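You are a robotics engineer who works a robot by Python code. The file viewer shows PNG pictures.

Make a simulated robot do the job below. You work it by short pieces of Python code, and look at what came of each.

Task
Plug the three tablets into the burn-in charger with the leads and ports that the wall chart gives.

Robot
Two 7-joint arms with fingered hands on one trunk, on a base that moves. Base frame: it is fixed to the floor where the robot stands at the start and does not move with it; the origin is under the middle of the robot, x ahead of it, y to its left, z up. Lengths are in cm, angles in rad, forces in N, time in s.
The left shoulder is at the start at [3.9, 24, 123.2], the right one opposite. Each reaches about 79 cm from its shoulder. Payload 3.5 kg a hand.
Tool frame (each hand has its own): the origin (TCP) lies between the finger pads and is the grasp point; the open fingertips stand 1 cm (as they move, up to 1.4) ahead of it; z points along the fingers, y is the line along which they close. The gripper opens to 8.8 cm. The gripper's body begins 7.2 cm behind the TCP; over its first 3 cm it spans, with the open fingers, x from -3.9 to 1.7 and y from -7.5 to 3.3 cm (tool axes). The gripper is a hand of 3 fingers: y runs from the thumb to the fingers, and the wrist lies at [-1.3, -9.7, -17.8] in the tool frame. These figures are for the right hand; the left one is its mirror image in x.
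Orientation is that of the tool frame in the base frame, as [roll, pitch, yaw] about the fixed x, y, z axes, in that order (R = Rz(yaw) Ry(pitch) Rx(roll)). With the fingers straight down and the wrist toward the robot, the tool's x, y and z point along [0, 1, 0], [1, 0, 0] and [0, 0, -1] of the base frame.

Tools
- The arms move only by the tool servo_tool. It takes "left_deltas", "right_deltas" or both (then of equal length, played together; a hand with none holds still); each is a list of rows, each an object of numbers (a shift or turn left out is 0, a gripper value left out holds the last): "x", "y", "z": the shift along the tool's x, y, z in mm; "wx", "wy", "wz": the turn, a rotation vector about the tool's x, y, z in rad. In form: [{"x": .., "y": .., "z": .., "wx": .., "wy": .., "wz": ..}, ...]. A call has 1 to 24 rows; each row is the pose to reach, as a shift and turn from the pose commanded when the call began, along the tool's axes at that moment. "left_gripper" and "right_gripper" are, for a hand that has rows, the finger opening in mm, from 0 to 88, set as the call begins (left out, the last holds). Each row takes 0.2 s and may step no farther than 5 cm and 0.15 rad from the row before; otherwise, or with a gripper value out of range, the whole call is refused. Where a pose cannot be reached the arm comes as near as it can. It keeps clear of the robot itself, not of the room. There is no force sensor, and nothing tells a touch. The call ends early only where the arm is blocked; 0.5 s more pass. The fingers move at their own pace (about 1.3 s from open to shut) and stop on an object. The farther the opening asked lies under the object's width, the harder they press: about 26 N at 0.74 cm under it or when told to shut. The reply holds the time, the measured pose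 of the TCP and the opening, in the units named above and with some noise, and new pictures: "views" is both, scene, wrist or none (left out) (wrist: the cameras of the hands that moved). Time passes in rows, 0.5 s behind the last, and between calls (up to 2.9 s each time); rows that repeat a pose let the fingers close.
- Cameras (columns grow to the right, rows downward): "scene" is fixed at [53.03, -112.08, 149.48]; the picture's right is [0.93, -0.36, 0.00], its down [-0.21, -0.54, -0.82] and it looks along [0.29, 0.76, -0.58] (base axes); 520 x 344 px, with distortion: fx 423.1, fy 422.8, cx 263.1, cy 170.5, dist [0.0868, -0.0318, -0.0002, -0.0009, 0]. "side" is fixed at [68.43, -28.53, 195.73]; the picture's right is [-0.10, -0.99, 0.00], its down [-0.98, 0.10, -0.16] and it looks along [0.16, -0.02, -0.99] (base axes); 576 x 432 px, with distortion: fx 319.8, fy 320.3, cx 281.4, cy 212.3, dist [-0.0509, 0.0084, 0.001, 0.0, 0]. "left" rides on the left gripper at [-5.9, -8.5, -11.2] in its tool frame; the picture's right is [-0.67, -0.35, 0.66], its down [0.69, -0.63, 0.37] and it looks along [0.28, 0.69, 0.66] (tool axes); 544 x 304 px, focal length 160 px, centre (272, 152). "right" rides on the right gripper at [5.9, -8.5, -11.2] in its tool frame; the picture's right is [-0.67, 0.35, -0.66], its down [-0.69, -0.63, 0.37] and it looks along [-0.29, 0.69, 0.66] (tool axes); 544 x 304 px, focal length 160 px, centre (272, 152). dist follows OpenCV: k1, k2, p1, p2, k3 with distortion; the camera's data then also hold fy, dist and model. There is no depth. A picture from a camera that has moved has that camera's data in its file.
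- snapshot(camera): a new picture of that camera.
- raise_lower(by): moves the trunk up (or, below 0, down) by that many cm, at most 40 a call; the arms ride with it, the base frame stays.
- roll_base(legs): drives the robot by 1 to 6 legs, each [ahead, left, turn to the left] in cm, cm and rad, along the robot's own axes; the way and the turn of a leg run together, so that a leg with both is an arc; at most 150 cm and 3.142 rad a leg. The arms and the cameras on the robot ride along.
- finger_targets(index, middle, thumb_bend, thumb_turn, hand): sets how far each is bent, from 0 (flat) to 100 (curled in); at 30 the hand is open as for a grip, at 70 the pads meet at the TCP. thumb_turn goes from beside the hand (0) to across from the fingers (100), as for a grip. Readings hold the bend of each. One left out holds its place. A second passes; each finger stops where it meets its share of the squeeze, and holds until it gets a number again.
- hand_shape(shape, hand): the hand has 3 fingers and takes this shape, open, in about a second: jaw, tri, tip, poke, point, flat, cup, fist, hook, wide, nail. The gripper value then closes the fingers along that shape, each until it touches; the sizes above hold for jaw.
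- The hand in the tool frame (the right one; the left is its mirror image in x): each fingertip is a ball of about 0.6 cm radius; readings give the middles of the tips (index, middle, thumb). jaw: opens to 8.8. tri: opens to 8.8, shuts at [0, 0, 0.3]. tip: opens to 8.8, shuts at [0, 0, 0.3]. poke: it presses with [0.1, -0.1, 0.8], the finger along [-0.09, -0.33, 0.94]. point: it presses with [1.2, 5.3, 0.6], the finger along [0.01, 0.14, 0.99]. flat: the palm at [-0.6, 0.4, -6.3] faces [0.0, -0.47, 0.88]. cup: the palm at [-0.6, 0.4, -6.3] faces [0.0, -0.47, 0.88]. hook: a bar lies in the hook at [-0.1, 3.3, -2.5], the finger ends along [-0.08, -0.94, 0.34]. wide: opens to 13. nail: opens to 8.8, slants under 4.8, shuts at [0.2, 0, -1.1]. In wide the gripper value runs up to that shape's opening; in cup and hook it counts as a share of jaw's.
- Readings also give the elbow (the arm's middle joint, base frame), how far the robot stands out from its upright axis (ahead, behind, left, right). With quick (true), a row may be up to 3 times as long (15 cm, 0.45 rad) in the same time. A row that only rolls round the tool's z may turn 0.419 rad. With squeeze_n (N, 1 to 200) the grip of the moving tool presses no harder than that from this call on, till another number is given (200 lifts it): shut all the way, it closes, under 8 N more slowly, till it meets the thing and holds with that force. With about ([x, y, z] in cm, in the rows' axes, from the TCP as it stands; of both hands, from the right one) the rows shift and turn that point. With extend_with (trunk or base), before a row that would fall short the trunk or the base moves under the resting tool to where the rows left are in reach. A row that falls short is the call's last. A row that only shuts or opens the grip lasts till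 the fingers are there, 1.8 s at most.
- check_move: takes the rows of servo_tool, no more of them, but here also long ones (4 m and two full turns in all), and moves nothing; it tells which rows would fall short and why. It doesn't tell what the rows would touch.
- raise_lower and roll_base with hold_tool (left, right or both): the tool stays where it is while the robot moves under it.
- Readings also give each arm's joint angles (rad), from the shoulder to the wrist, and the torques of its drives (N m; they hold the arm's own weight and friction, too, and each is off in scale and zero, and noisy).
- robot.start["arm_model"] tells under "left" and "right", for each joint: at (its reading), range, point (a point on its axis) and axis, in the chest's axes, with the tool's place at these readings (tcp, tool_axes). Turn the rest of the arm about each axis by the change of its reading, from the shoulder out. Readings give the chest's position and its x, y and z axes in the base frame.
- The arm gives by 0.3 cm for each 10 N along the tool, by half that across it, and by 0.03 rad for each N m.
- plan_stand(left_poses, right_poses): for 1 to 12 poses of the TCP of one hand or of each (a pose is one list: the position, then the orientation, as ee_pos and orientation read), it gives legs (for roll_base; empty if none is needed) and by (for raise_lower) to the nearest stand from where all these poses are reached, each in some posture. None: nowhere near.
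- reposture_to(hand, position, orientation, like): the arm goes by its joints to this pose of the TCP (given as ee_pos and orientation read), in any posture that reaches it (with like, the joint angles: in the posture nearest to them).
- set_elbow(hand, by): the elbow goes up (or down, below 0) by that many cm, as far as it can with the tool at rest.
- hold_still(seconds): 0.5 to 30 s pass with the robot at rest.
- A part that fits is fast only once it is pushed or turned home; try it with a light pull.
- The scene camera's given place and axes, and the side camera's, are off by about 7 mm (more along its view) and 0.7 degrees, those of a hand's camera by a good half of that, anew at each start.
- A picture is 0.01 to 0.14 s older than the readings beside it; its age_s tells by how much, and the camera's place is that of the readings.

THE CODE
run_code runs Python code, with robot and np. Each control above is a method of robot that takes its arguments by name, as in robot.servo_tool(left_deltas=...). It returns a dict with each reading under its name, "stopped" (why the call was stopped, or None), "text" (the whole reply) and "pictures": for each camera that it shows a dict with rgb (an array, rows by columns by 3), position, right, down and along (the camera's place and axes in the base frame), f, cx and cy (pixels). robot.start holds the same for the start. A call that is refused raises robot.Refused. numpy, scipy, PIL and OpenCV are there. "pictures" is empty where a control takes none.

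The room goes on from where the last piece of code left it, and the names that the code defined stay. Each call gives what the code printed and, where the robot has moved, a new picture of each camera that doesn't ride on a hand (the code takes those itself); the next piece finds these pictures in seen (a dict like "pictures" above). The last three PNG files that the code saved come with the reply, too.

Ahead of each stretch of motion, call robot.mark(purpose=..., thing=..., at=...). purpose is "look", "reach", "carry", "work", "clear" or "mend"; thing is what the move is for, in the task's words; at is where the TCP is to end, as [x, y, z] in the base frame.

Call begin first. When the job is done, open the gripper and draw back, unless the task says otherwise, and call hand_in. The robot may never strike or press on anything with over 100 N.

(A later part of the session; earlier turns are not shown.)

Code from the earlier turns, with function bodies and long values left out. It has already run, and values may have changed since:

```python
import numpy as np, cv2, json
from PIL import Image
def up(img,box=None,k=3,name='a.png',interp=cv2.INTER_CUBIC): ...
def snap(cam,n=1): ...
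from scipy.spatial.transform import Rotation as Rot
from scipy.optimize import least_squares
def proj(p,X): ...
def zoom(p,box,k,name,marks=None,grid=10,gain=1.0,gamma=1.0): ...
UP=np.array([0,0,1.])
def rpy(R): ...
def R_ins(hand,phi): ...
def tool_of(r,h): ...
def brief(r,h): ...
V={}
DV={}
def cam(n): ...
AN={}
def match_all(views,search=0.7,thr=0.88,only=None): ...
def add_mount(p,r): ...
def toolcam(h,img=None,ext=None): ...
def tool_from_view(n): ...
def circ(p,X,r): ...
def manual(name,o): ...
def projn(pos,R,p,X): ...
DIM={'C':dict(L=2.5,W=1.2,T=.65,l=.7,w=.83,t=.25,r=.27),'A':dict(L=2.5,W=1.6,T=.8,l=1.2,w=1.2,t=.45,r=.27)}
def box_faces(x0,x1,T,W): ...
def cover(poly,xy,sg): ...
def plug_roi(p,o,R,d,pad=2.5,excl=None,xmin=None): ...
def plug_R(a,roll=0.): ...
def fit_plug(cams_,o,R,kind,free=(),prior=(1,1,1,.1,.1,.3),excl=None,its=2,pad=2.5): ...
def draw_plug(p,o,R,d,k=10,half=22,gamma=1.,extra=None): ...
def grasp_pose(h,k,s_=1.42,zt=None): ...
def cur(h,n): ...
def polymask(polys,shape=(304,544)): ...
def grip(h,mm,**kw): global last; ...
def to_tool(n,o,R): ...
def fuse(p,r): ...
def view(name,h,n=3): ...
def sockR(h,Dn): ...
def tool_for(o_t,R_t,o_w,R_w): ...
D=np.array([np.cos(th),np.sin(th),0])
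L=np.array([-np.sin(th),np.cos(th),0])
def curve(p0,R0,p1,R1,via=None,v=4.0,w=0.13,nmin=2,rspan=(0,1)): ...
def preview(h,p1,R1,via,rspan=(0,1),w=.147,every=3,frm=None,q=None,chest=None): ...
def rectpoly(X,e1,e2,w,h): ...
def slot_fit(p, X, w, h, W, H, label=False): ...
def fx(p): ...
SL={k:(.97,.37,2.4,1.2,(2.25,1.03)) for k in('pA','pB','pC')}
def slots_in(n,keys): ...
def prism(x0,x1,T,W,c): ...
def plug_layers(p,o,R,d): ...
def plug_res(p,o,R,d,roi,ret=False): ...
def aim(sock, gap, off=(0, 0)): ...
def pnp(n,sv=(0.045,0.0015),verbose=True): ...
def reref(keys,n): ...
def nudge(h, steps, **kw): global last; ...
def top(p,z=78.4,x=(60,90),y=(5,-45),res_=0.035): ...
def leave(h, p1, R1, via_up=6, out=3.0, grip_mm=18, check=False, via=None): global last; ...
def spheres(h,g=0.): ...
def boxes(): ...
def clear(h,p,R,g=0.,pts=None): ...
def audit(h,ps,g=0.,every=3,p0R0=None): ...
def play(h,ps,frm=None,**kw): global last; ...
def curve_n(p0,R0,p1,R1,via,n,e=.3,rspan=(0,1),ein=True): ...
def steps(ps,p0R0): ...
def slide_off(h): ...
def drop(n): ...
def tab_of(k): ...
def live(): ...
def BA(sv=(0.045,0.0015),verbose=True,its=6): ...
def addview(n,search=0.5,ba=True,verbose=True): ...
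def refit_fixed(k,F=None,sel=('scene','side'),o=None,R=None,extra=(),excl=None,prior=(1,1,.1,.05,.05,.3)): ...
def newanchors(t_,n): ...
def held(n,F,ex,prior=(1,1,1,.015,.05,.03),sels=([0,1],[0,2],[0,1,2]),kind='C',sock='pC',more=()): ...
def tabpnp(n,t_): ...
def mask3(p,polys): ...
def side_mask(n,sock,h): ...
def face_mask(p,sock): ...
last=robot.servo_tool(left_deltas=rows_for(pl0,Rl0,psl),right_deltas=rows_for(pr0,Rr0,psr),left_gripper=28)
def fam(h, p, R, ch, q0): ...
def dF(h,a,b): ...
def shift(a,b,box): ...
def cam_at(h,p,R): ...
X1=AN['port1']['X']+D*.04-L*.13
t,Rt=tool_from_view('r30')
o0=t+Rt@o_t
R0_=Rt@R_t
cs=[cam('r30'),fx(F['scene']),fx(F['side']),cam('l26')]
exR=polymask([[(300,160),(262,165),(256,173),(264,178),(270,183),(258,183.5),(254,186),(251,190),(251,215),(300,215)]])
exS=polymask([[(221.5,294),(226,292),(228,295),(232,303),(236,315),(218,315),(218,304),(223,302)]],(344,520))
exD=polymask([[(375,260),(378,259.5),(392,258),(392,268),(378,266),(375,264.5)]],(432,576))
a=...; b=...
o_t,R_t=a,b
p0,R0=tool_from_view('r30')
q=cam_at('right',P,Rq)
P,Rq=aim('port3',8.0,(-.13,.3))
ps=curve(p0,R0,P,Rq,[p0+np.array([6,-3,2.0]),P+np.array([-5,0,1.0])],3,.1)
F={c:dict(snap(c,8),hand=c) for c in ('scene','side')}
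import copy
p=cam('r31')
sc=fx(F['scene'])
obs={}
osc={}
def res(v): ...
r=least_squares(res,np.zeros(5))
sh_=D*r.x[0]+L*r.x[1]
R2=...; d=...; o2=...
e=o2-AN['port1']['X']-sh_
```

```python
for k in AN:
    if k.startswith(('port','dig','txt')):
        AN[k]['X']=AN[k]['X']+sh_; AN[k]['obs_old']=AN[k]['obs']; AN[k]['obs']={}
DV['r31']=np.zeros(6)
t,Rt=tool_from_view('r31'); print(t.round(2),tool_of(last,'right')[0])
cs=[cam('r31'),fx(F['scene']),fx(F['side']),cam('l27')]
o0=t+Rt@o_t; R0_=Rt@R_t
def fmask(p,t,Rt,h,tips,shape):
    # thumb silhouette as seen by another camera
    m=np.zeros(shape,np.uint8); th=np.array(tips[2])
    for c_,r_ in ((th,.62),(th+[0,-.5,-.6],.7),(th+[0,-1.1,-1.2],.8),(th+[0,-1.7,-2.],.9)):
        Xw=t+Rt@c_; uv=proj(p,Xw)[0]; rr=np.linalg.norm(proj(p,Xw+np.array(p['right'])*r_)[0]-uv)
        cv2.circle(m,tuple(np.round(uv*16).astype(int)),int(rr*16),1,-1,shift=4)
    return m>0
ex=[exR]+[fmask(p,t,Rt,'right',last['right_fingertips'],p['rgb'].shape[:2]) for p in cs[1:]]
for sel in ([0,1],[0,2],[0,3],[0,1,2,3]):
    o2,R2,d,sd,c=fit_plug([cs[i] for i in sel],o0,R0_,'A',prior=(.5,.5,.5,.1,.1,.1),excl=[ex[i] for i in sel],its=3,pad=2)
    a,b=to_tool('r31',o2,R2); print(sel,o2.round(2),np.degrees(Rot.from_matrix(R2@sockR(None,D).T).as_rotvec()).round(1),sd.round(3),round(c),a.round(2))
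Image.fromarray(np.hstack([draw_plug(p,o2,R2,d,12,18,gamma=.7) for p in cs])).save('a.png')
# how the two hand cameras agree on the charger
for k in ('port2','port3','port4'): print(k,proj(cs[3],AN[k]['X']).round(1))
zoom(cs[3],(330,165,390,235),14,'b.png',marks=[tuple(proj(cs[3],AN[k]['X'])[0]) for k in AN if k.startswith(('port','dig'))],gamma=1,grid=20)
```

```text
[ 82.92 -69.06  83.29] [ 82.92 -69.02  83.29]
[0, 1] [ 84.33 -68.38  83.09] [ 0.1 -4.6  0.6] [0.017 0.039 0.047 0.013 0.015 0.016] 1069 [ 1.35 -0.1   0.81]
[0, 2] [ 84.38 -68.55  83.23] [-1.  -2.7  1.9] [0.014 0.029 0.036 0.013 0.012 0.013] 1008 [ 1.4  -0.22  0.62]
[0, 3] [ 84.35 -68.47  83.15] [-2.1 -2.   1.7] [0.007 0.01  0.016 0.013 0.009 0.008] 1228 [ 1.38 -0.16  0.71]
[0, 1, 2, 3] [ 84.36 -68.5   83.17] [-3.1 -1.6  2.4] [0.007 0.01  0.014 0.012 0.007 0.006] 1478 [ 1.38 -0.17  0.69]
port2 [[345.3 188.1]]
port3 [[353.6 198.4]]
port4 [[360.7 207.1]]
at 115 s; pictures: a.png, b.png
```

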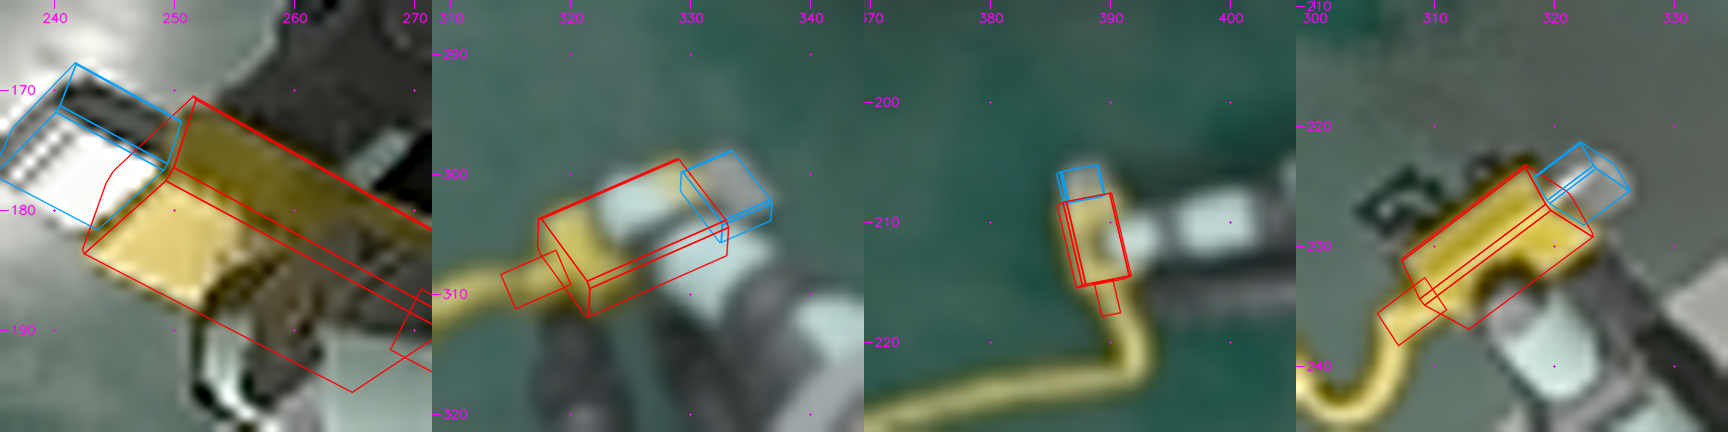

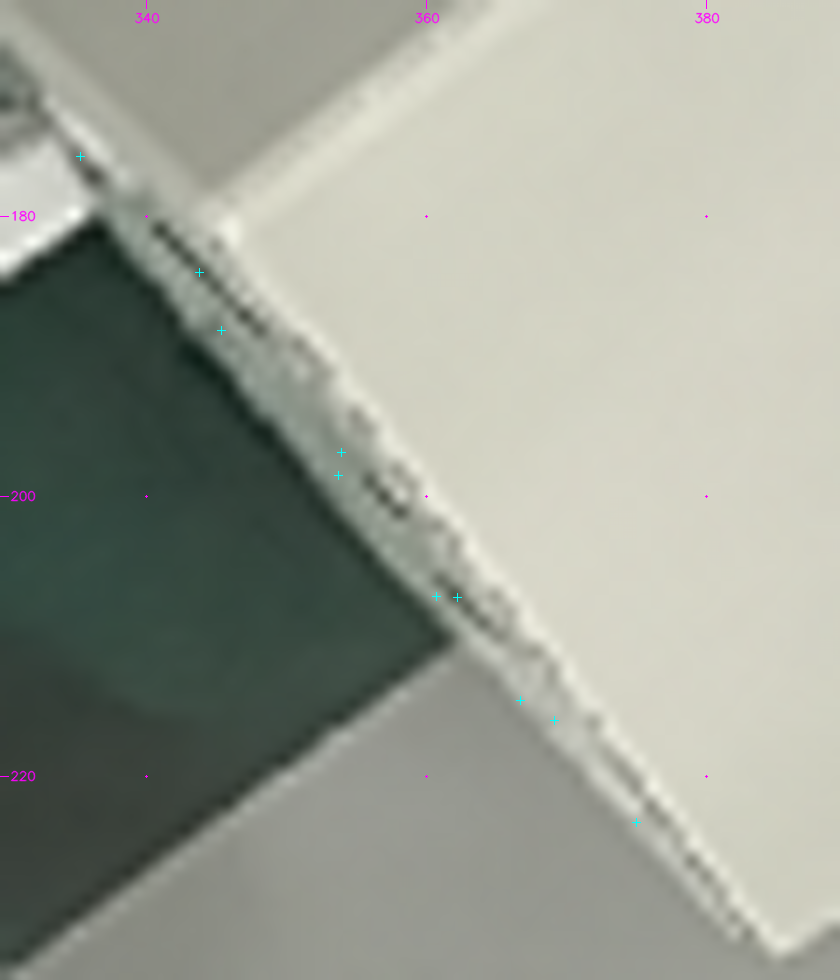

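```python
o_t=np.array([1.38,-.15,.72]); R_t=Rot.from_matrix([b,R_t]).mean([2,1]).as_matrix()
p0,R0=tool_from_view('r31')
P,Rq=aim('port3',1.38); print(P.round(2),np.degrees(rpy(Rq)).round(1))
ps=curve(p0,R0,P,Rq,None,2.0,.08,nmin=4,rspan=(0,.8)); audit('right',ps,every=10,p0R0=(p0,R0))
play('right',ps,frm=(p0,R0))
view('r32','right',6); view('l28','left',8)
F={c:dict(snap(c,8),hand=c) for c in ('scene','side')}
DV['r32']=np.zeros(6)
t,Rt=tool_from_view('r32'); print(t.round(2))
cs=[cam('r32'),fx(F['scene']),fx(F['side']),cam('l28')]
o0=t+Rt@o_t; R0_=Rt@R_t
Image.fromarray(np.hstack([draw_plug(p,o0,R0_,DIM['A'],12,18,gamma=.8,extra=[tuple(proj(p,AN['port3']['X'])[0])]) for p in cs])).save('a.png')
up(V['r32']['rgb'],None,2,'b.png')
```

```text
[ 89.53 -68.89  82.9 ] [-98.    8.4  -7.1]
4 [ 89.5 -68.9  82.9] {'tray': (19.3, 2), 'charger': (1.8, 0), 'table': (1.8, 5)} elb [ 60. -86.  98.] [ 0.92  0.89 -0.57  1.01  2.41 -1.74  2.34] 0.0
5 every row is in reach
t 116.6 stopped None right [89.51, -68.84, 82.87] [-1.709, 0.147, -0.123] gap 0.0 tips [[0.46, 0.58, 0.34], [-1.05, 0.79, 0.43], [-0.11, -0.68, 0.13]] 
  q [0.918, 0.901, -0.574, 1.038, 2.419, -1.728, 2.346] tau [14.12, 9.71, 6.17, 2.89, 0.43, 0.39, 0.01] elbow [59.19, -86.37, 98.4] chest [33.9, -43.77, 111.0]
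  err [-0.02  0.05 -0.03] [0.001 0.    0.   ]
[ 89.58 -68.77  82.9 ]
at 117 s; pictures: scene, side, a.png, b.png
```

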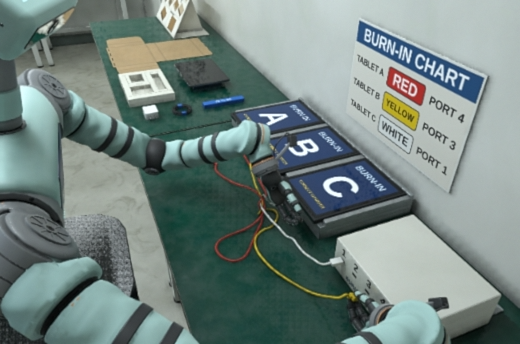

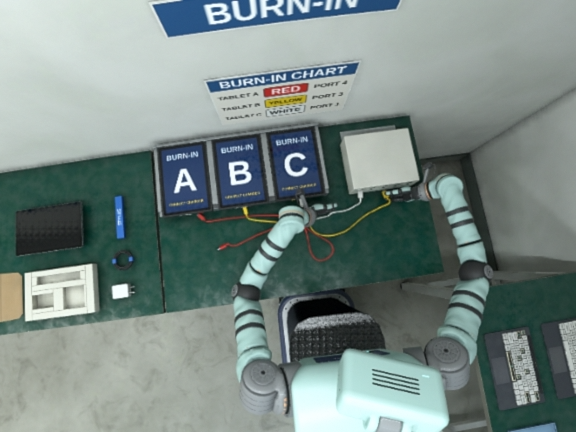

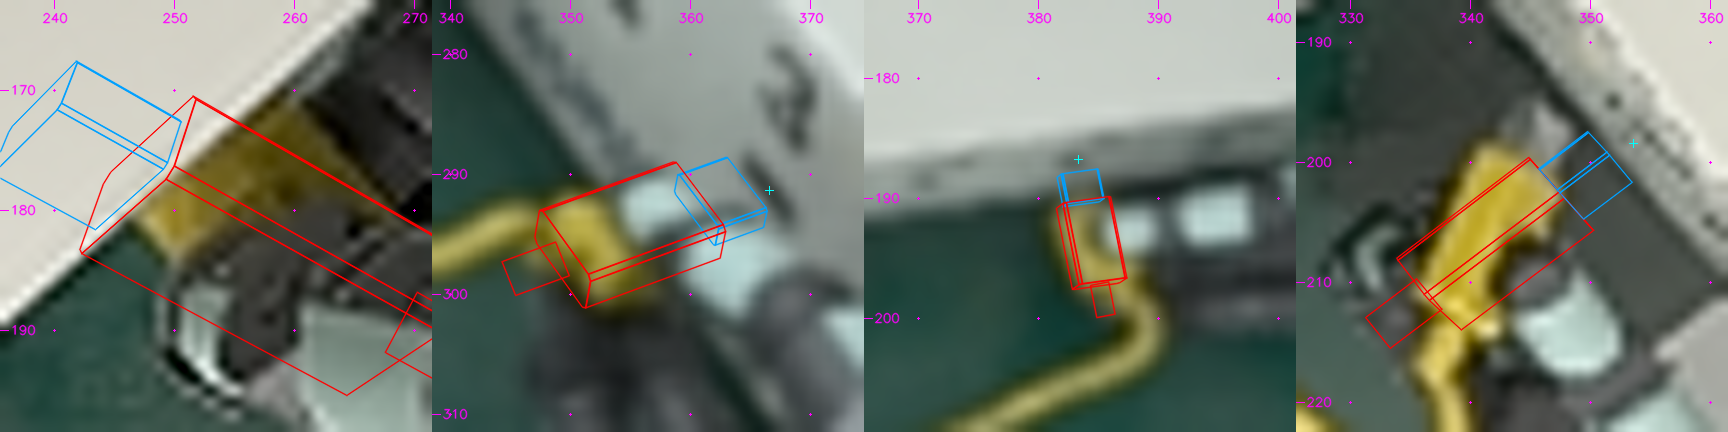

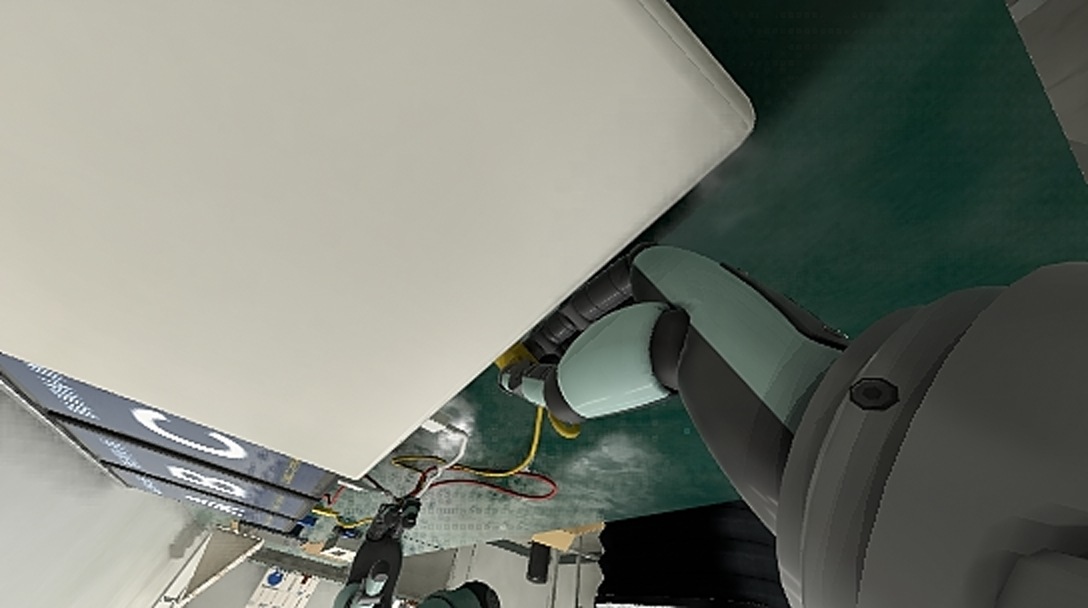

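```python
Image.fromarray(np.hstack([zoom(cs[0],(238,160,278,200),14,None,gamma=.7,grid=0),zoom(cs[1],(338,275,378,315),14,None,gamma=.8,grid=0),zoom(cs[3],(324,184,364,224),14,None,gamma=.8,grid=0)])).save('b.png')
exR2=polymask([[(300,160),(266,163),(260,171),(268,178),(262,179.5),(256,181),(250,185),(248,190),(248,215),(300,215)],[(200,150),(285,150),(259.5,170.5),(246,180),(200,215)]])
tips=[[0,0,0],[0,0,0],[.15,-.68,.2]]
ex=[exR2]+[fmask(p,t,Rt,'right',tips,p['rgb'].shape[:2]) for p in cs[1:]]
best=None
for rv_ in ([0,0,0],[-.5,.2,.2],[.5,.2,.2],[-.5,.3,0],[.5,0,.3],[-.9,.2,.2],[.9,.2,.2]):
    Ri=Rot.from_rotvec(rv_).as_matrix()@R0_; oi=o0+L*.4-UP*.2-D*.1
    o2,R2,d,sd,c=fit_plug(cs,oi,Ri,'A',prior=(.7,.7,.7,.4,.3,.3),excl=ex,its=3,pad=2.5)
    a,b=to_tool('r32',o2,R2); tip=o2+R2[:,0]*.92-AN['port3']['X']
    print(rv_,np.array([tip@D,tip@L,tip[2]]).round(2),np.degrees(Rot.from_matrix(R2@sockR(None,D).T).as_rotvec()).round(1),round(c),a.round(2))
    if best is None or c<best[0]: best=(c,o2,R2)
_,o2,R2=best
Image.fromarray(np.hstack([draw_plug(p,o2,R2,d,12,18,gamma=.8) for p in cs])).save('a.png')
```

```text
[0, 0, 0] [-0.69  0.34 -1.03] [-0.9 25.4  7.7] 764 [1.28 0.5  0.88]
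[-0.5, 0.2, 0.2] [-0.69  1.4  -0.51] [ 0.7 18.9 21.1] 917 [ 1.09 -0.    1.66]
[0.5, 0.2, 0.2] [-0.67  0.86 -0.76] [51.4 28.7  2.6] 865 [1.19 0.23 1.27]
[-0.5, 0.3, 0] [-0.62  0.46 -0.51] [-35.5  17.5   9.9] 936 [1.21 0.03 1.  ]
[0.5, 0, 0.3] [-0.72  1.13 -0.59] [52.9 28.6  9.9] 883 [1.1  0.11 1.42]
[-0.9, 0.2, 0.2] [-0.67  0.79 -0.86] [-47.4  14.4  22.1] 736 [1.21 0.33 1.22]
[0.9, 0.2, 0.2] [-0.5   0.67 -0.3 ] [46.7 13.4 10. ] 1252 [1.29 0.02 1.08]
at 117 s; pictures: b.png, a.png
```

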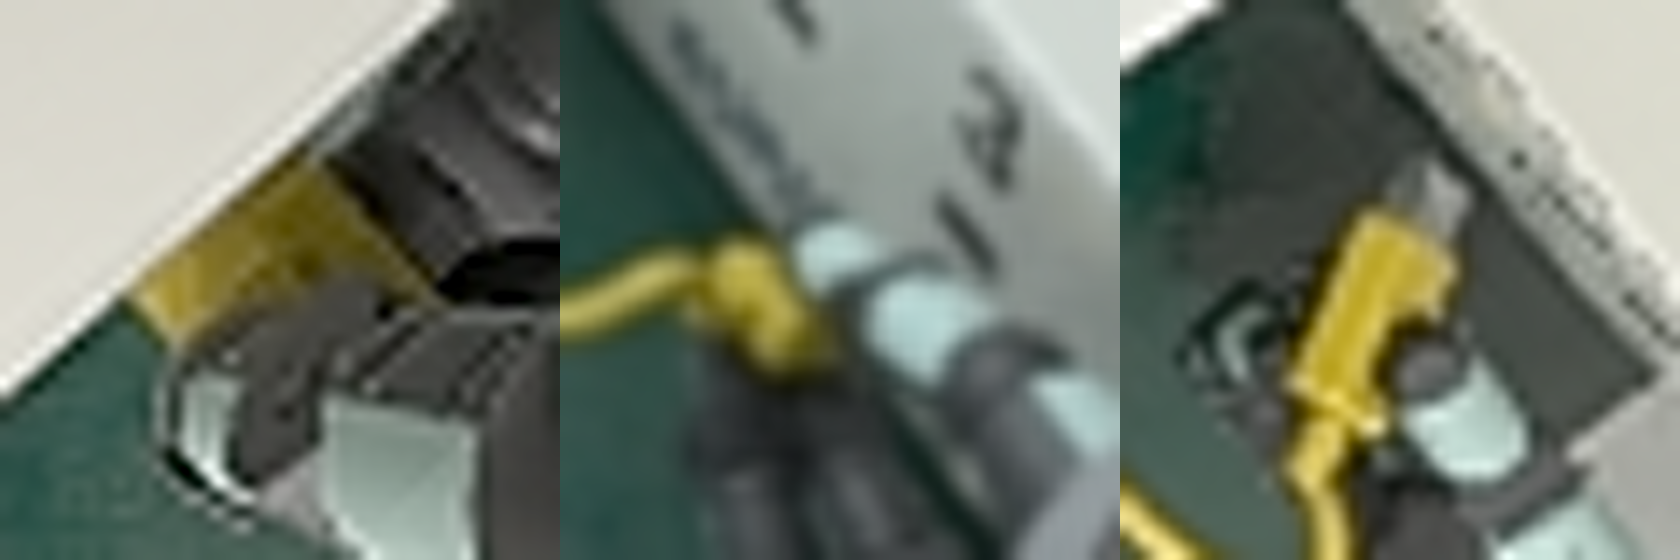

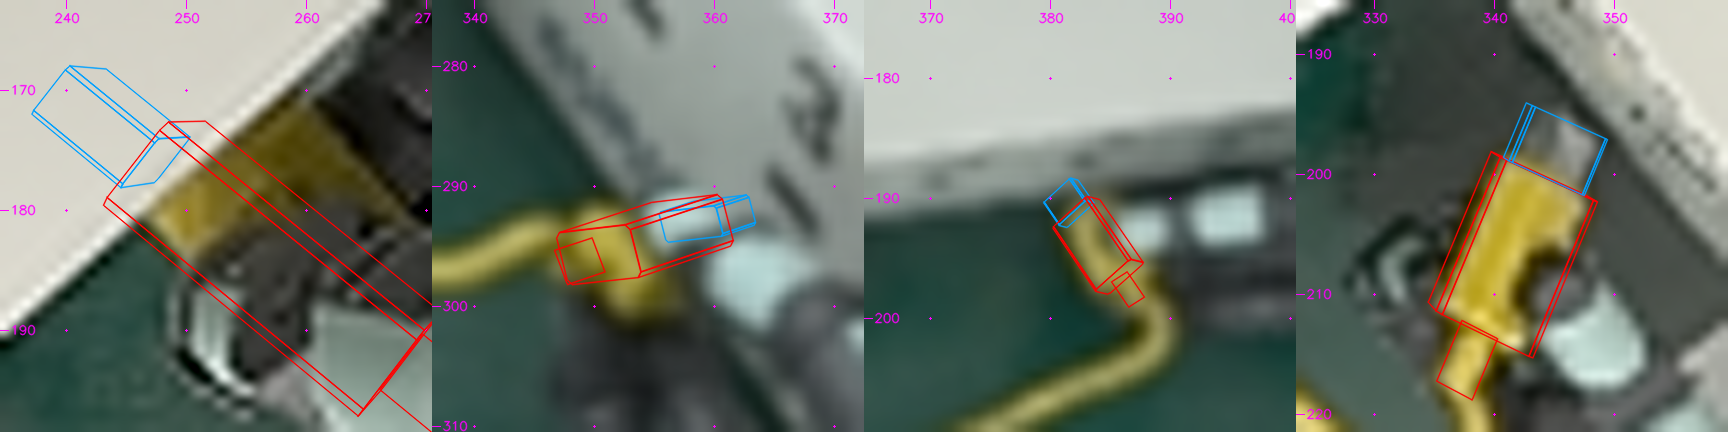

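```python
exR2=polymask([[(300,160),(264,165),(260.5,171),(269,181),(262,179.5),(256,181),(250,185),(248,190),(248,215),(300,215)],[(200,150),(285,150),(259.5,171),(246.5,180.5),(200,215)]])
exS=polymask([[(354,290.5),(358,290),(362,293),(372,299),(372,310),(358,310),(358,298),(355,295.5)]],(344,520))
exD=polymask([[(385.2,191.5),(388,190),(400,188),(400,198),(389,196),(386.5,195)]],(432,576))
exLL=polymask([[(344,207.5),(347,207),(349,209),(356,216),(350,222),(344,216),(342.8,210.5)]])
ex=[exR2,exS,exD,exLL]; sols=[]
for r_ in (-.5,-.25,0,.25):
  for pt in (.3,.45):
    Ri=Rot.from_rotvec([0,pt,.15]).as_matrix()@Rot.from_rotvec(D*r_).as_matrix()@sockR(None,D); oi=t+Rt@np.array([1.25,.4,.95])
    o2,R2,d,sd,c=fit_plug(cs,oi,Ri,'A',prior=(.7,.7,.7,.4,.3,.3),excl=ex,its=4,pad=2.5)
    a,b=to_tool('r32',o2,R2); tip=o2+R2[:,0]*.92-AN['port3']['X']
    print(r_,pt,np.array([tip@D,tip@L,tip[2]]).round(2),np.degrees(rpy(R2@sockR(None,D).T)).round(1),round(c),a.round(2)); sols.append((c,o2,R2))
sols.sort(key=lambda s:s[0]); _,o2,R2=sols[0]
Image.fromarray(np.hstack([draw_plug(p,o2,R2,d,12,18,gamma=.8) for p in cs])).save('a.png')
a,b=to_tool('r32',o2,R2)
for tp in last['right_fingertips']: print((b.T@(np.array(tp)-a)).round(2))
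```

```text
-0.5 0.3 [-0.68  0.78 -0.92] [-37.7  21.9  15.1] 692 [1.22 0.38 1.21]
-0.5 0.45 [-0.69  0.41 -1.03] [-1.4 25.3  9.5] 628 [1.27 0.49 0.93]
-0.25 0.3 [-0.69  0.41 -1.02] [-1.4 25.2  9.5] 623 [1.27 0.49 0.93]
-0.25 0.45 [-0.69  0.4  -1.03] [-1.4 25.3  9.3] 623 [1.27 0.49 0.93]
0 0.3 [-0.69  0.41 -1.02] [-1.3 25.2  9.5] 623 [1.27 0.49 0.93]
0 0.45 [-0.69  0.4  -1.03] [-1.3 25.3  9.3] 623 [1.27 0.49 0.93]
0.25 0.3 [-0.69  0.41 -1.02] [-1.3 25.2  9.5] 624 [1.27 0.49 0.93]
0.25 0.45 [-0.68  0.35 -1.04] [ 1.1 25.5  8.1] 620 [1.29 0.5  0.9 ]
[-0.91  0.29 -0.3 ]
[-2.21  0.92  0.2 ]
[-1.82 -0.76 -0.18]
at 117 s; pictures: a.png
```

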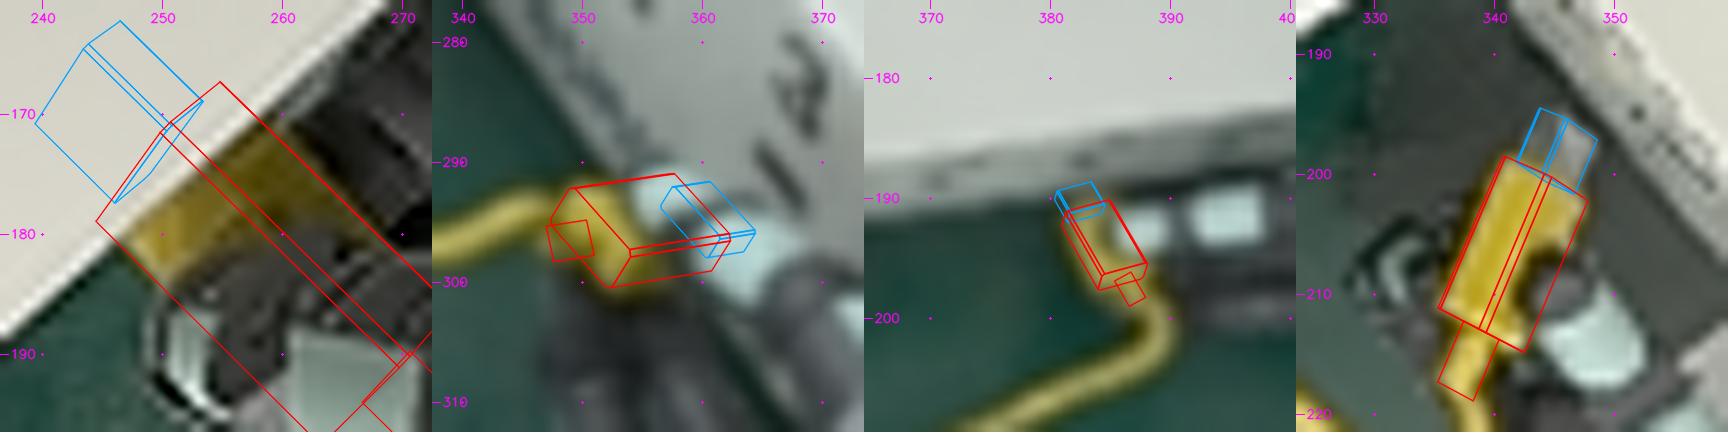

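```python
robot.mark(purpose='mend',thing='yellow lead: settle the plug in the fingers',at=tool_of(last,'right')[0].tolist())
last=robot.servo_tool(right_deltas=[{}]*3,right_gripper=0,squeeze_n=7); brief(last,'right')
r_=robot.snapshot(camera='left')
view('r33','right',6); view('l29','left',6)
F={c:dict(snap(c,6),hand=c) for c in ('scene','side')}
DV['r33']=np.zeros(6)
cs=[cam('r33'),fx(F['scene']),fx(F['side']),cam('l29')]
Image.fromarray(np.hstack([draw_plug(p,o2,R2,d,12,18,gamma=.8) for p in cs])).save('a.png')
```

```text
t 118.2 stopped None right [89.49, -68.86, 82.86] [-1.711, 0.148, -0.125] gap 0.18 tips [[0.64, 0.68, 0.22], [-0.95, 0.92, 0.32], [-0.1, -0.76, 0.28]] 
  q [0.916, 0.902, -0.574, 1.042, 2.417, -1.726, 2.347] tau [14.2, 9.51, 5.69, 2.22, 0.5, 0.35, 0.02] elbow [59.19, -86.37, 98.4] chest [33.89, -43.78, 111.0]
at 118 s; pictures: scene, side, a.png
```

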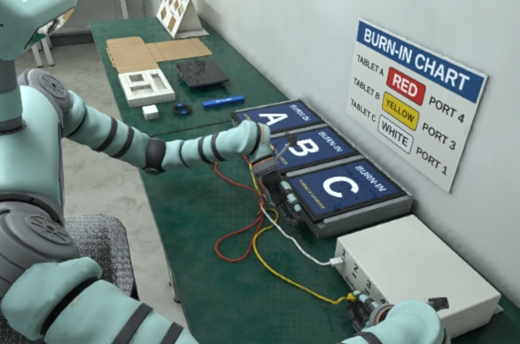

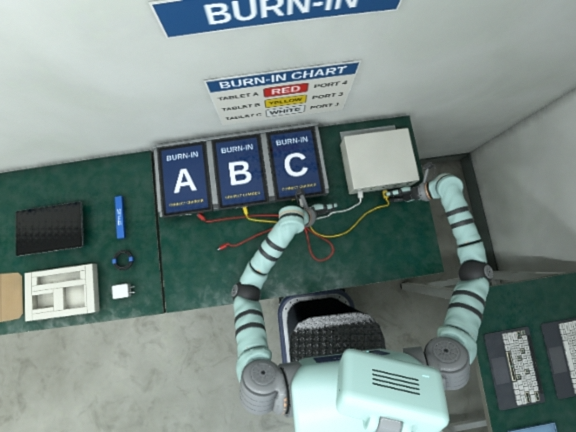

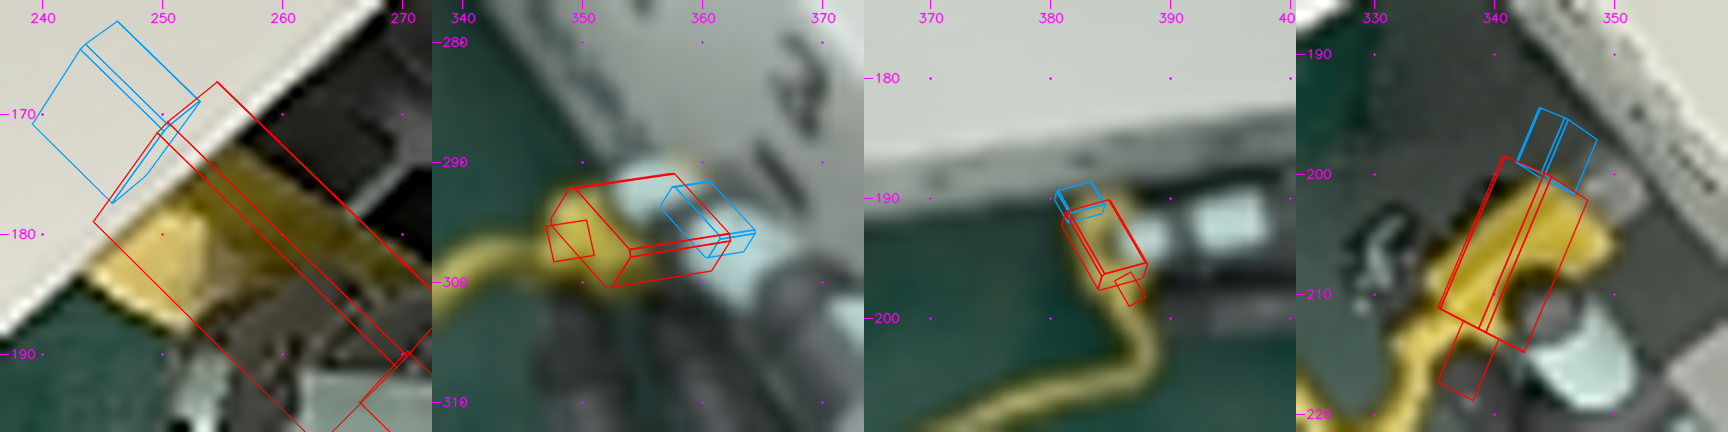

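```python
t,Rt=tool_from_view('r33')
exR3=polymask([[(300,160),(260,165),(256,172),(269,182),(260,183.5),(255,186),(251,189),(250,215),(300,215)],[(200,150),(283,150),(254.5,172.5),(243.5,182),(200,215)]])
exS=polymask([[(353,289.5),(358,289.5),(362,293),(372,299),(372,310),(358,310),(357,298),(353.5,294.5)]],(344,520))
exD=polymask([[(385.2,191.8),(388,190.5),(400,188),(400,198),(389,196.5),(386,195.5)]],(432,576))
exLL=polymask([[(342.5,208.5),(346,208),(348.5,210),(356,216),(350,222),(343,216),(341.5,211)]])
ex=[exR3,exS,exD,exLL]
def fit4(n,cs,ex,oi,Ri,sock,kind='A',sels=([0,3],[0,1,2,3]),prior=(.5,.5,.5,.15,.15,.15),name='a.png'):
    for sel in sels:
        o2,R2,d,sd,c=fit_plug([cs[i] for i in sel],oi,Ri,kind,prior=prior,excl=[ex[i] for i in sel],its=4,pad=2.2)
        a,b=to_tool(n,o2,R2); tip=o2+R2[:,0]*d['l']-AN[sock]['X']
        print(sel,'nose',np.array([tip@D,tip@L,tip[2]]).round(2),'rpy',np.degrees(Rot.from_matrix(R2@sockR(None,D).T).as_rotvec()).round(1),sd[:3].round(3),round(c),'tool',a.round(2))
    Image.fromarray(np.hstack([draw_plug(p,o2,R2,d,12,18,gamma=.8,extra=[tuple(proj(p,AN[sock]['X'])[0])]) for p in cs])).save(name)
    return o2,R2
o2,R2=fit4('r33',cs,ex,t+Rt@(o_t+[0,0,.1]),Rt@R_t,'port3')
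a,b=to_tool('r33',o2,R2)
for tp in last['right_fingertips']: print((b.T@(np.array(tp)-a)).round(2))
print(t.round(2))
```

```text
[0, 3] nose [-0.5   0.04 -0.09] rpy [-5.5  3.7 -1.6] [0.015 0.016 0.019] 662 tool [ 1.31 -0.11  0.68]
[0, 1, 2, 3] nose [-0.47  0.08 -0.06] rpy [-5.1  2.8  0.5] [0.013 0.015 0.018] 979 tool [ 1.34 -0.12  0.68]
[-0.85  0.7  -0.37]
[-2.42  0.77 -0.03]
[-1.4  -0.81 -0.16]
[ 89.56 -68.78  82.9 ]
at 118 s; pictures: a.png
```

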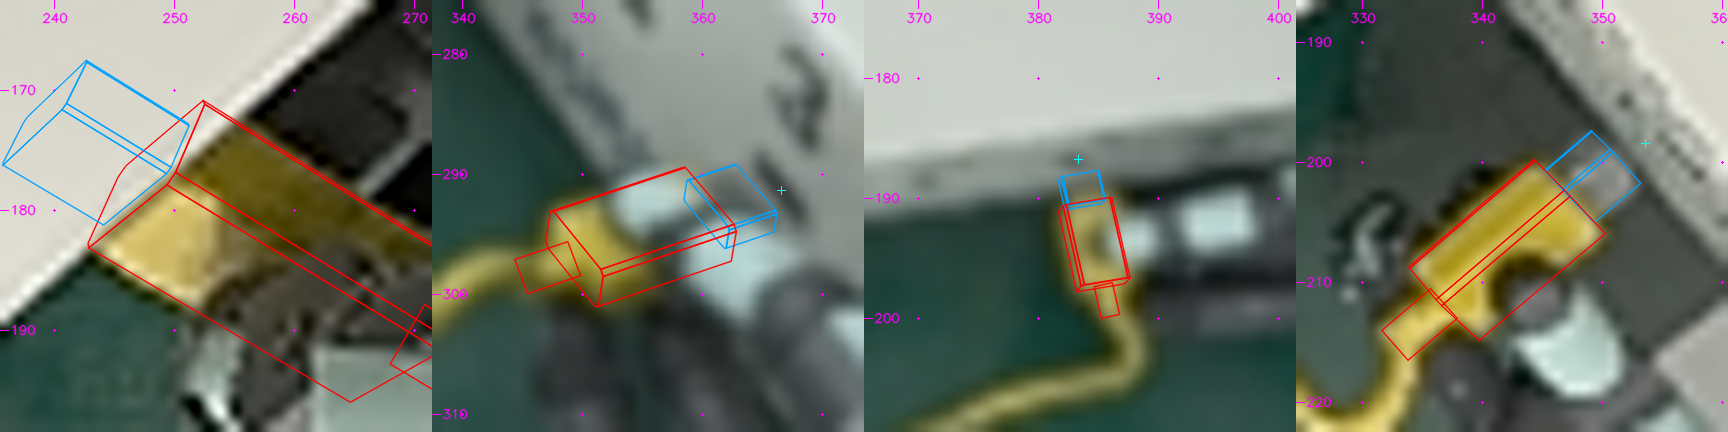

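```python
o_t,R_t=a,b
p0,R0=tool_from_view('r33'); nose=o2+R2[:,0]*.92
Rr=Rot.from_rotvec(D*.055-L*.035).as_matrix(); R1=Rr@R0; p1=nose+Rr@(p0-nose)-L*.06+UP*.07
ps=[(p0+(p1-p0)*.6+D*.05,Rot.from_rotvec((D*.055-L*.035)*.6).as_matrix()@R0)]+[(p1+D*s_,R1) for s_ in (.2,.45,.8,1.15,1.45)]
q_pre=last
robot.mark(purpose='work',thing='yellow lead into port 3',at=(p1+D*1.4).tolist())
play('right',ps,frm=(p0,R0),right_gripper=0,squeeze_n=15); Pc,Rc=ps[-1]
print(dF('right',q_pre,last))
def look4(nr,nl,n=6):
    global F,cs
    view(nr,'right',n); view(nl,'left',n); DV[nr]=np.zeros(6); DV[nl]=np.zeros(6)
    F={c:dict(snap(c,n),hand=c) for c in ('scene','side')}
    cs=[cam(nr),fx(F['scene']),fx(F['side']),cam(nl)]
look4('r34','l30')
t,Rt=tool_from_view('r34')
Image.fromarray(np.hstack([draw_plug(p,t+Rt@o_t,Rt@R_t,d,12,18,gamma=.8,extra=[tuple(proj(p,AN['port3']['X'])[0])]) for p in cs])).save('a.png')
```

```text
t 119.9 stopped None right [90.64, -68.99, 82.72] [-1.658, 0.13, -0.113] gap 0.1 tips [[0.37, 0.62, 0.41], [-0.84, 0.92, 0.41], [-0.36, -0.71, 0.25]] 
  q [0.955, 0.845, -0.559, 0.902, 2.445, -1.761, 2.262] tau [18.91, 9.36, 7.24, 2.06, 0.79, 2.1, 0.27] elbow [59.92, -85.1, 98.42] chest [33.76, -43.66, 110.87]
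  err [-0.37 -0.19 -0.14] [-0.007  0.01   0.006]
[10.6  1.3  1. ]
at 120 s; pictures: scene, side, a.png
```

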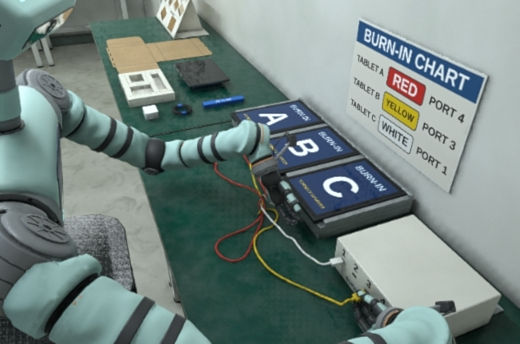

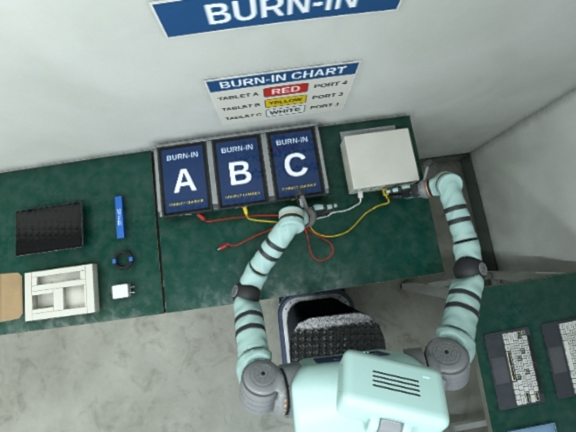

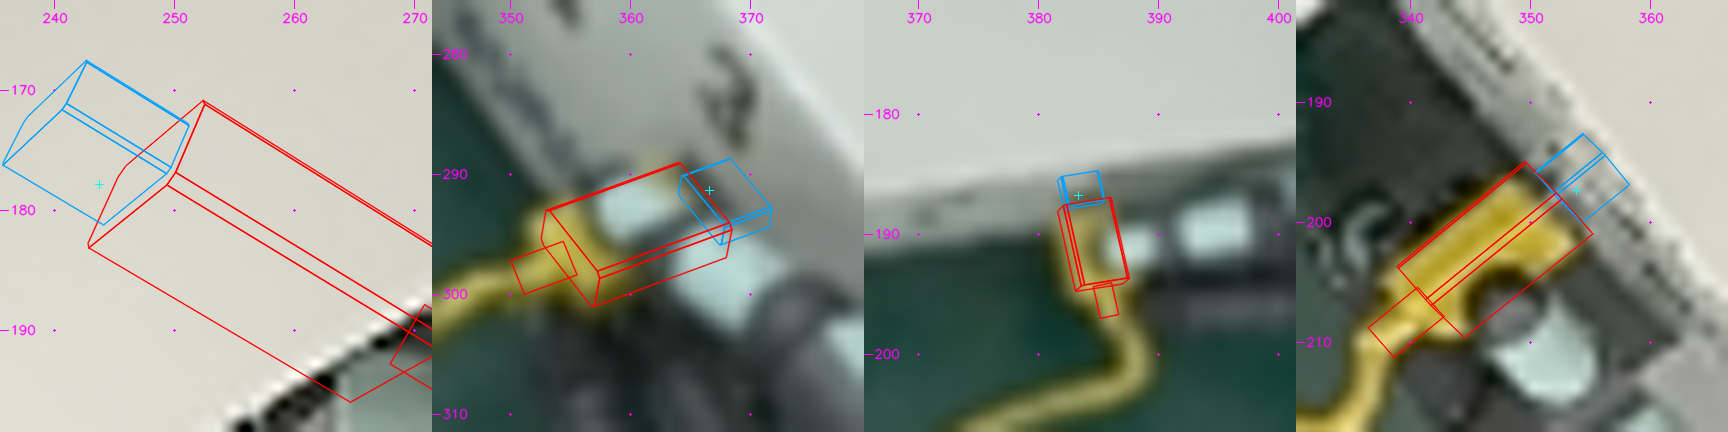

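```python
exS=polymask([[(357,290),(362,290),(367,293),(376,299),(376,310),(361,310),(361,298),(357.5,294.5)]],(344,520))
exD=polymask([[(385,189.5),(388,188),(400,186),(400,196),(389,194.5),(386,193)],[(370,180),(400,176),(400,186),(388,187),(381,187.5),(370,190)]],(432,576))
exLL=polymask([[(346,204.5),(349.5,204),(352,206),(359,212),(353,218),(346,212),(345,207)],[(340,183),(365,183),(370,215),(355,200),(349,194.5)]])
ex=[None,exS,exD,exLL]
o2,R2=fit4('r34',cs,ex,AN['port3']['X']-D*.47,sockR(None,D),'port3',sels=([1,3],[1,2,3]),prior=(.3,.1,.1,.05,.1,.1))
zoom(cs[3],(332,186,364,218),25,'b.png',gamma=.8,grid=0)
```

```text
[1, 3] nose [ 0.37  0.03 -0.05] rpy [-1.9 -1.7  4.2] [0.021 0.029 0.049] 326 tool [ 1.02 -0.18  0.78]
[1, 2, 3] nose [ 0.37  0.04 -0.05] rpy [-1.8 -1.7  4.6] [0.02  0.029 0.046] 379 tool [ 1.02 -0.18  0.79]
at 120 s; pictures: a.png, b.png
```

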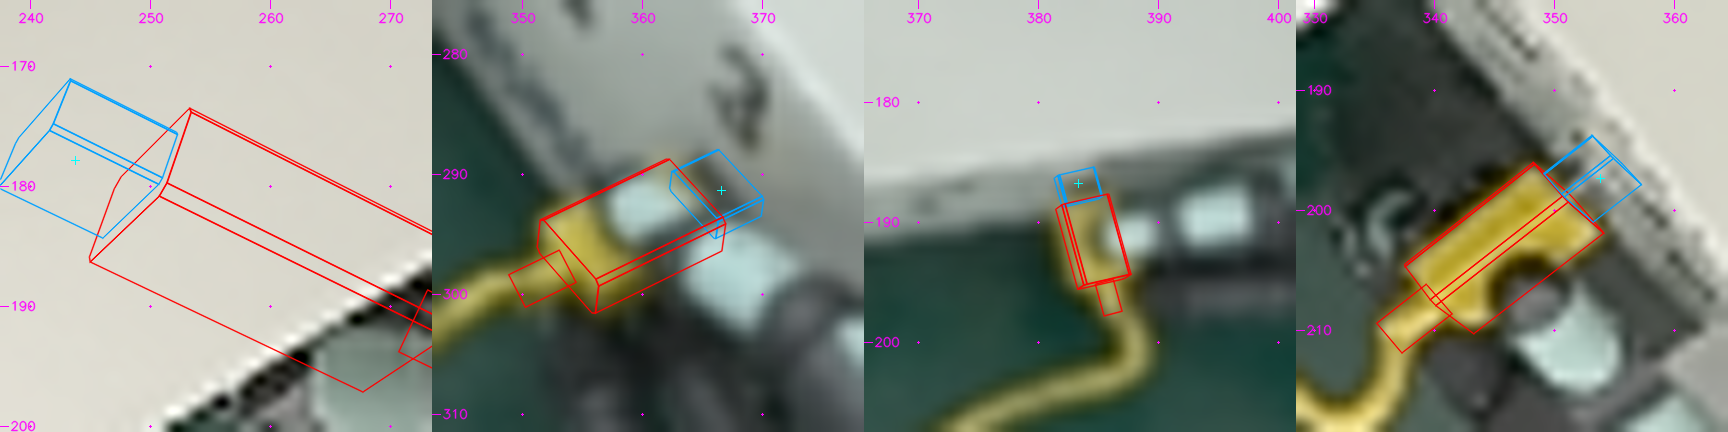

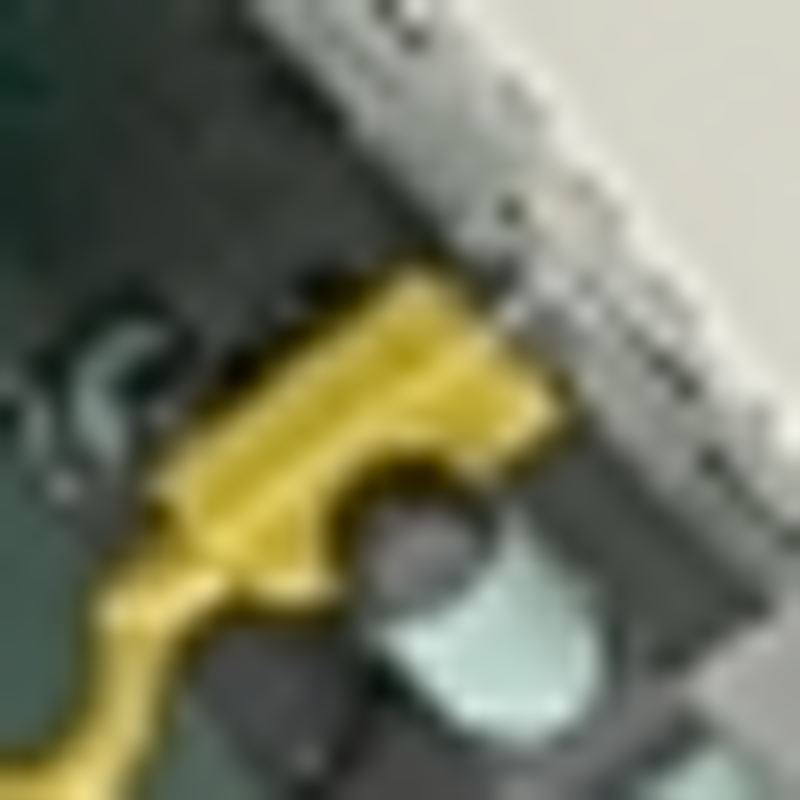

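```python
ps=[(Pc+D*.2+L*.1+UP*.05,Rc),(Pc+D*.38+L*.16+UP*.08,Rc)]
play('right',ps,frm=(Pc,Rc),right_gripper=0,squeeze_n=200); Pc,Rc=ps[-1]
print(dF('right',q_pre,last))
look4('r35','l31')
o2,R2=fit4('r35',cs,ex,AN['port3']['X']-D*.4,sockR(None,D),'port3',sels=([1,3],[1,2,3]),prior=(.3,.1,.1,.05,.1,.1))
```

```text
t 120.8 stopped None right [90.88, -68.92, 82.69] [-1.659, 0.132, -0.112] gap 0.1 tips [[0.49, 0.64, 0.33], [-0.74, 0.91, 0.37], [-0.46, -0.5, 0.13]] 
  q [0.969, 0.836, -0.562, 0.88, 2.445, -1.768, 2.26] tau [21.94, 9.43, 9.0, 2.86, 1.55, 3.02, 0.28] elbow [60.71, -84.89, 98.27] chest [33.74, -43.7, 110.87]
  err [-0.5  -0.29 -0.25] [-0.008  0.012  0.007]
[14.3  2.3  4.6]
[1, 3] nose [ 0.39  0.09 -0.03] rpy [-1.2 -5.6  5.5] [0.022 0.031 0.045] 429 tool [ 0.87 -0.14  0.72]
[1, 2, 3] nose [ 0.42  0.09 -0.03] rpy [-1.4 -5.4  5.5] [0.022 0.031 0.044] 479 tool [ 0.89 -0.14  0.72]
at 121 s; pictures: scene, side, a.png
```

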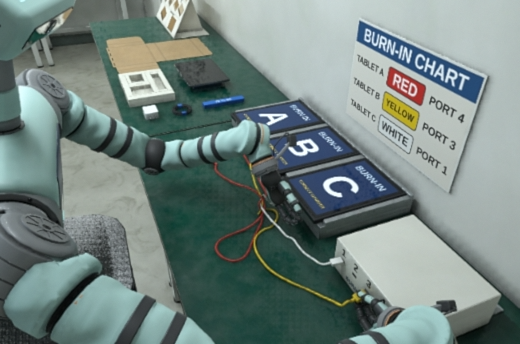

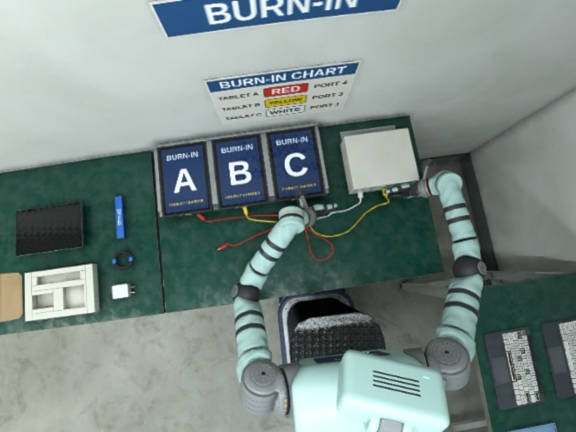

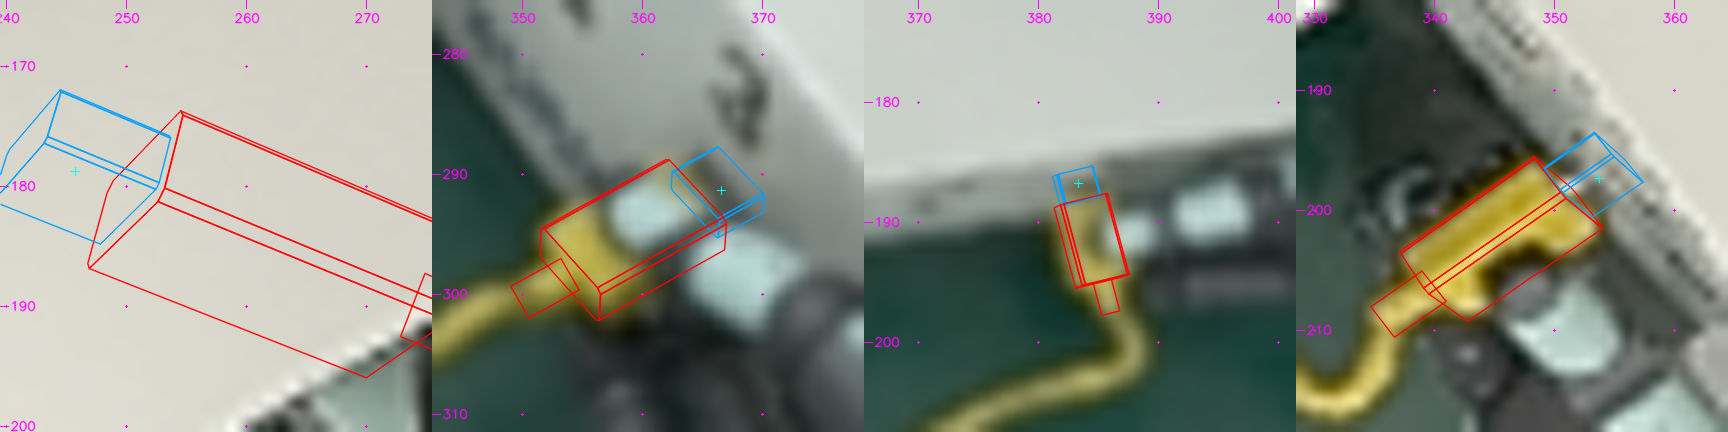

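```python
X3=AN['port3']['X']
Rn=Rot.from_rotvec(-D*np.radians(5)).as_matrix()@R_ins('right',np.radians(13)); print(np.round(rpy(Rn),3))
Pn=X3-D*(0.51+2.02)-Rn[:,2]*.27-L*.08-UP*.08
print(Pc.round(2),Pn.round(2))
b0=Pc-D*.6-L*.2-UP*.2
ps=[(Pc*.3+b0*.7,Rc),(b0-D*.15,Rc)]+curve_n(b0-D*.15,Rc,Pn,Rn,[],3,e=.5)
audit('right',ps,g=.8,every=1,p0R0=(Pc,Rc))
robot.mark(purpose='work',thing='yellow lead in port 3: grip at the rear shoulder',at=Pn.tolist())
play('right',ps,frm=(Pc,Rc),right_gripper=13); Pc,Rc=ps[-1]
look4('r36','l32')
t,Rt=tool_from_view('r36')
ex=[polymask([[(200,150),(290,150),(240,186),(200,215)]])]+[fmask(p,t,Rt,'right',last['right_fingertips'],p['rgb'].shape[:2]) for p in cs[1:]]
ex[3]=ex[3]|polymask([[(340,183),(365,183),(370,215),(355,200),(349,194.5)]])
o2,R2=fit4('r36',cs,ex,X3-D*.5,sockR(None,D),'port3',sels=([1,3],[1,2,3]),prior=(.3,.1,.1,.05,.1,.1))
a,b=to_tool('r36',o2,R2)
for tp in last['right_fingertips']: print((b.T@(np.array(tp)-a)).round(2))
```

```text
[-1.656 -0.02  -0.189]
[ 91.38 -68.63  82.94] [ 89.78 -68.72  82.69]
0 [ 91.  -68.8  82.8] {'tray': (19.1, 2), 'charger': (0.4, 0), 'table': (1.3, 5)} elb [ 61. -85.  98.] [ 0.96  0.83 -0.55  0.87  2.44 -1.76  2.25] 0.01
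1 [ 90.6 -68.9  82.7] {'tray': (19.2, 2), 'charger': (0.7, 0), 'table': (1.2, 5)} elb [ 60. -85.  98.] [ 0.95  0.84 -0.55  0.9   2.44 -1.75  2.25] 0.01
2 [ 90.4 -68.8  82.7] {'tray': (19.2, 2), 'charger': (0.9, 0), 'table': (1.2, 5)} elb [ 59. -86.  98.] [ 0.9   0.87 -0.53  0.99  2.4  -1.67  2.24] 0.0
3 [ 90.  -68.8  82.7] {'tray': (19.1, 2), 'charger': (1.2, 3), 'table': (1.3, 5)} elb [ 58. -87.  97.] [ 0.84  0.9  -0.5   1.1   2.34 -1.56  2.22] 0.0
4 [ 89.8 -68.7  82.7] {'tray': (19.1, 2), 'charger': (1.4, 3), 'table': (1.2, 6)} elb [ 57. -88.  97.] [ 0.79  0.91 -0.48  1.17  2.29 -1.49  2.21] 0.0
5 every row is in reach
t 123.0 stopped None right [89.73, -68.63, 82.7] [-1.655, -0.012, -0.183] gap 1.33 tips [[0.51, 1.18, 0.34], [-0.84, 1.32, 0.45], [0.0, -1.28, 0.19]] 
  q [0.787, 0.92, -0.483, 1.194, 2.288, -1.491, 2.224] tau [12.96, 10.1, 6.39, 2.84, 0.41, 0.49, 0.06] elbow [56.33, -88.04, 96.8] chest [33.76, -43.95, 111.06]
  err [-0.05  0.09  0.01] [0.002 0.007 0.006]
[1, 3] nose [ 0.43 -0.15 -0.14] rpy [-4.1 -1.4  0.9] [0.023 0.02  0.025] 543 tool [2.06 0.08 0.62]
[1, 2, 3] nose [ 0.41 -0.16 -0.15] rpy [-4.3 -1.2  0.9] [0.021 0.028 0.041] 715 tool [2.04 0.08 0.61]
[-1.58  1.06  0.09]
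[-2.87  1.17  0.51]
[-2.05 -1.41  0.09]
at 123 s; pictures: scene, side, a.png
```

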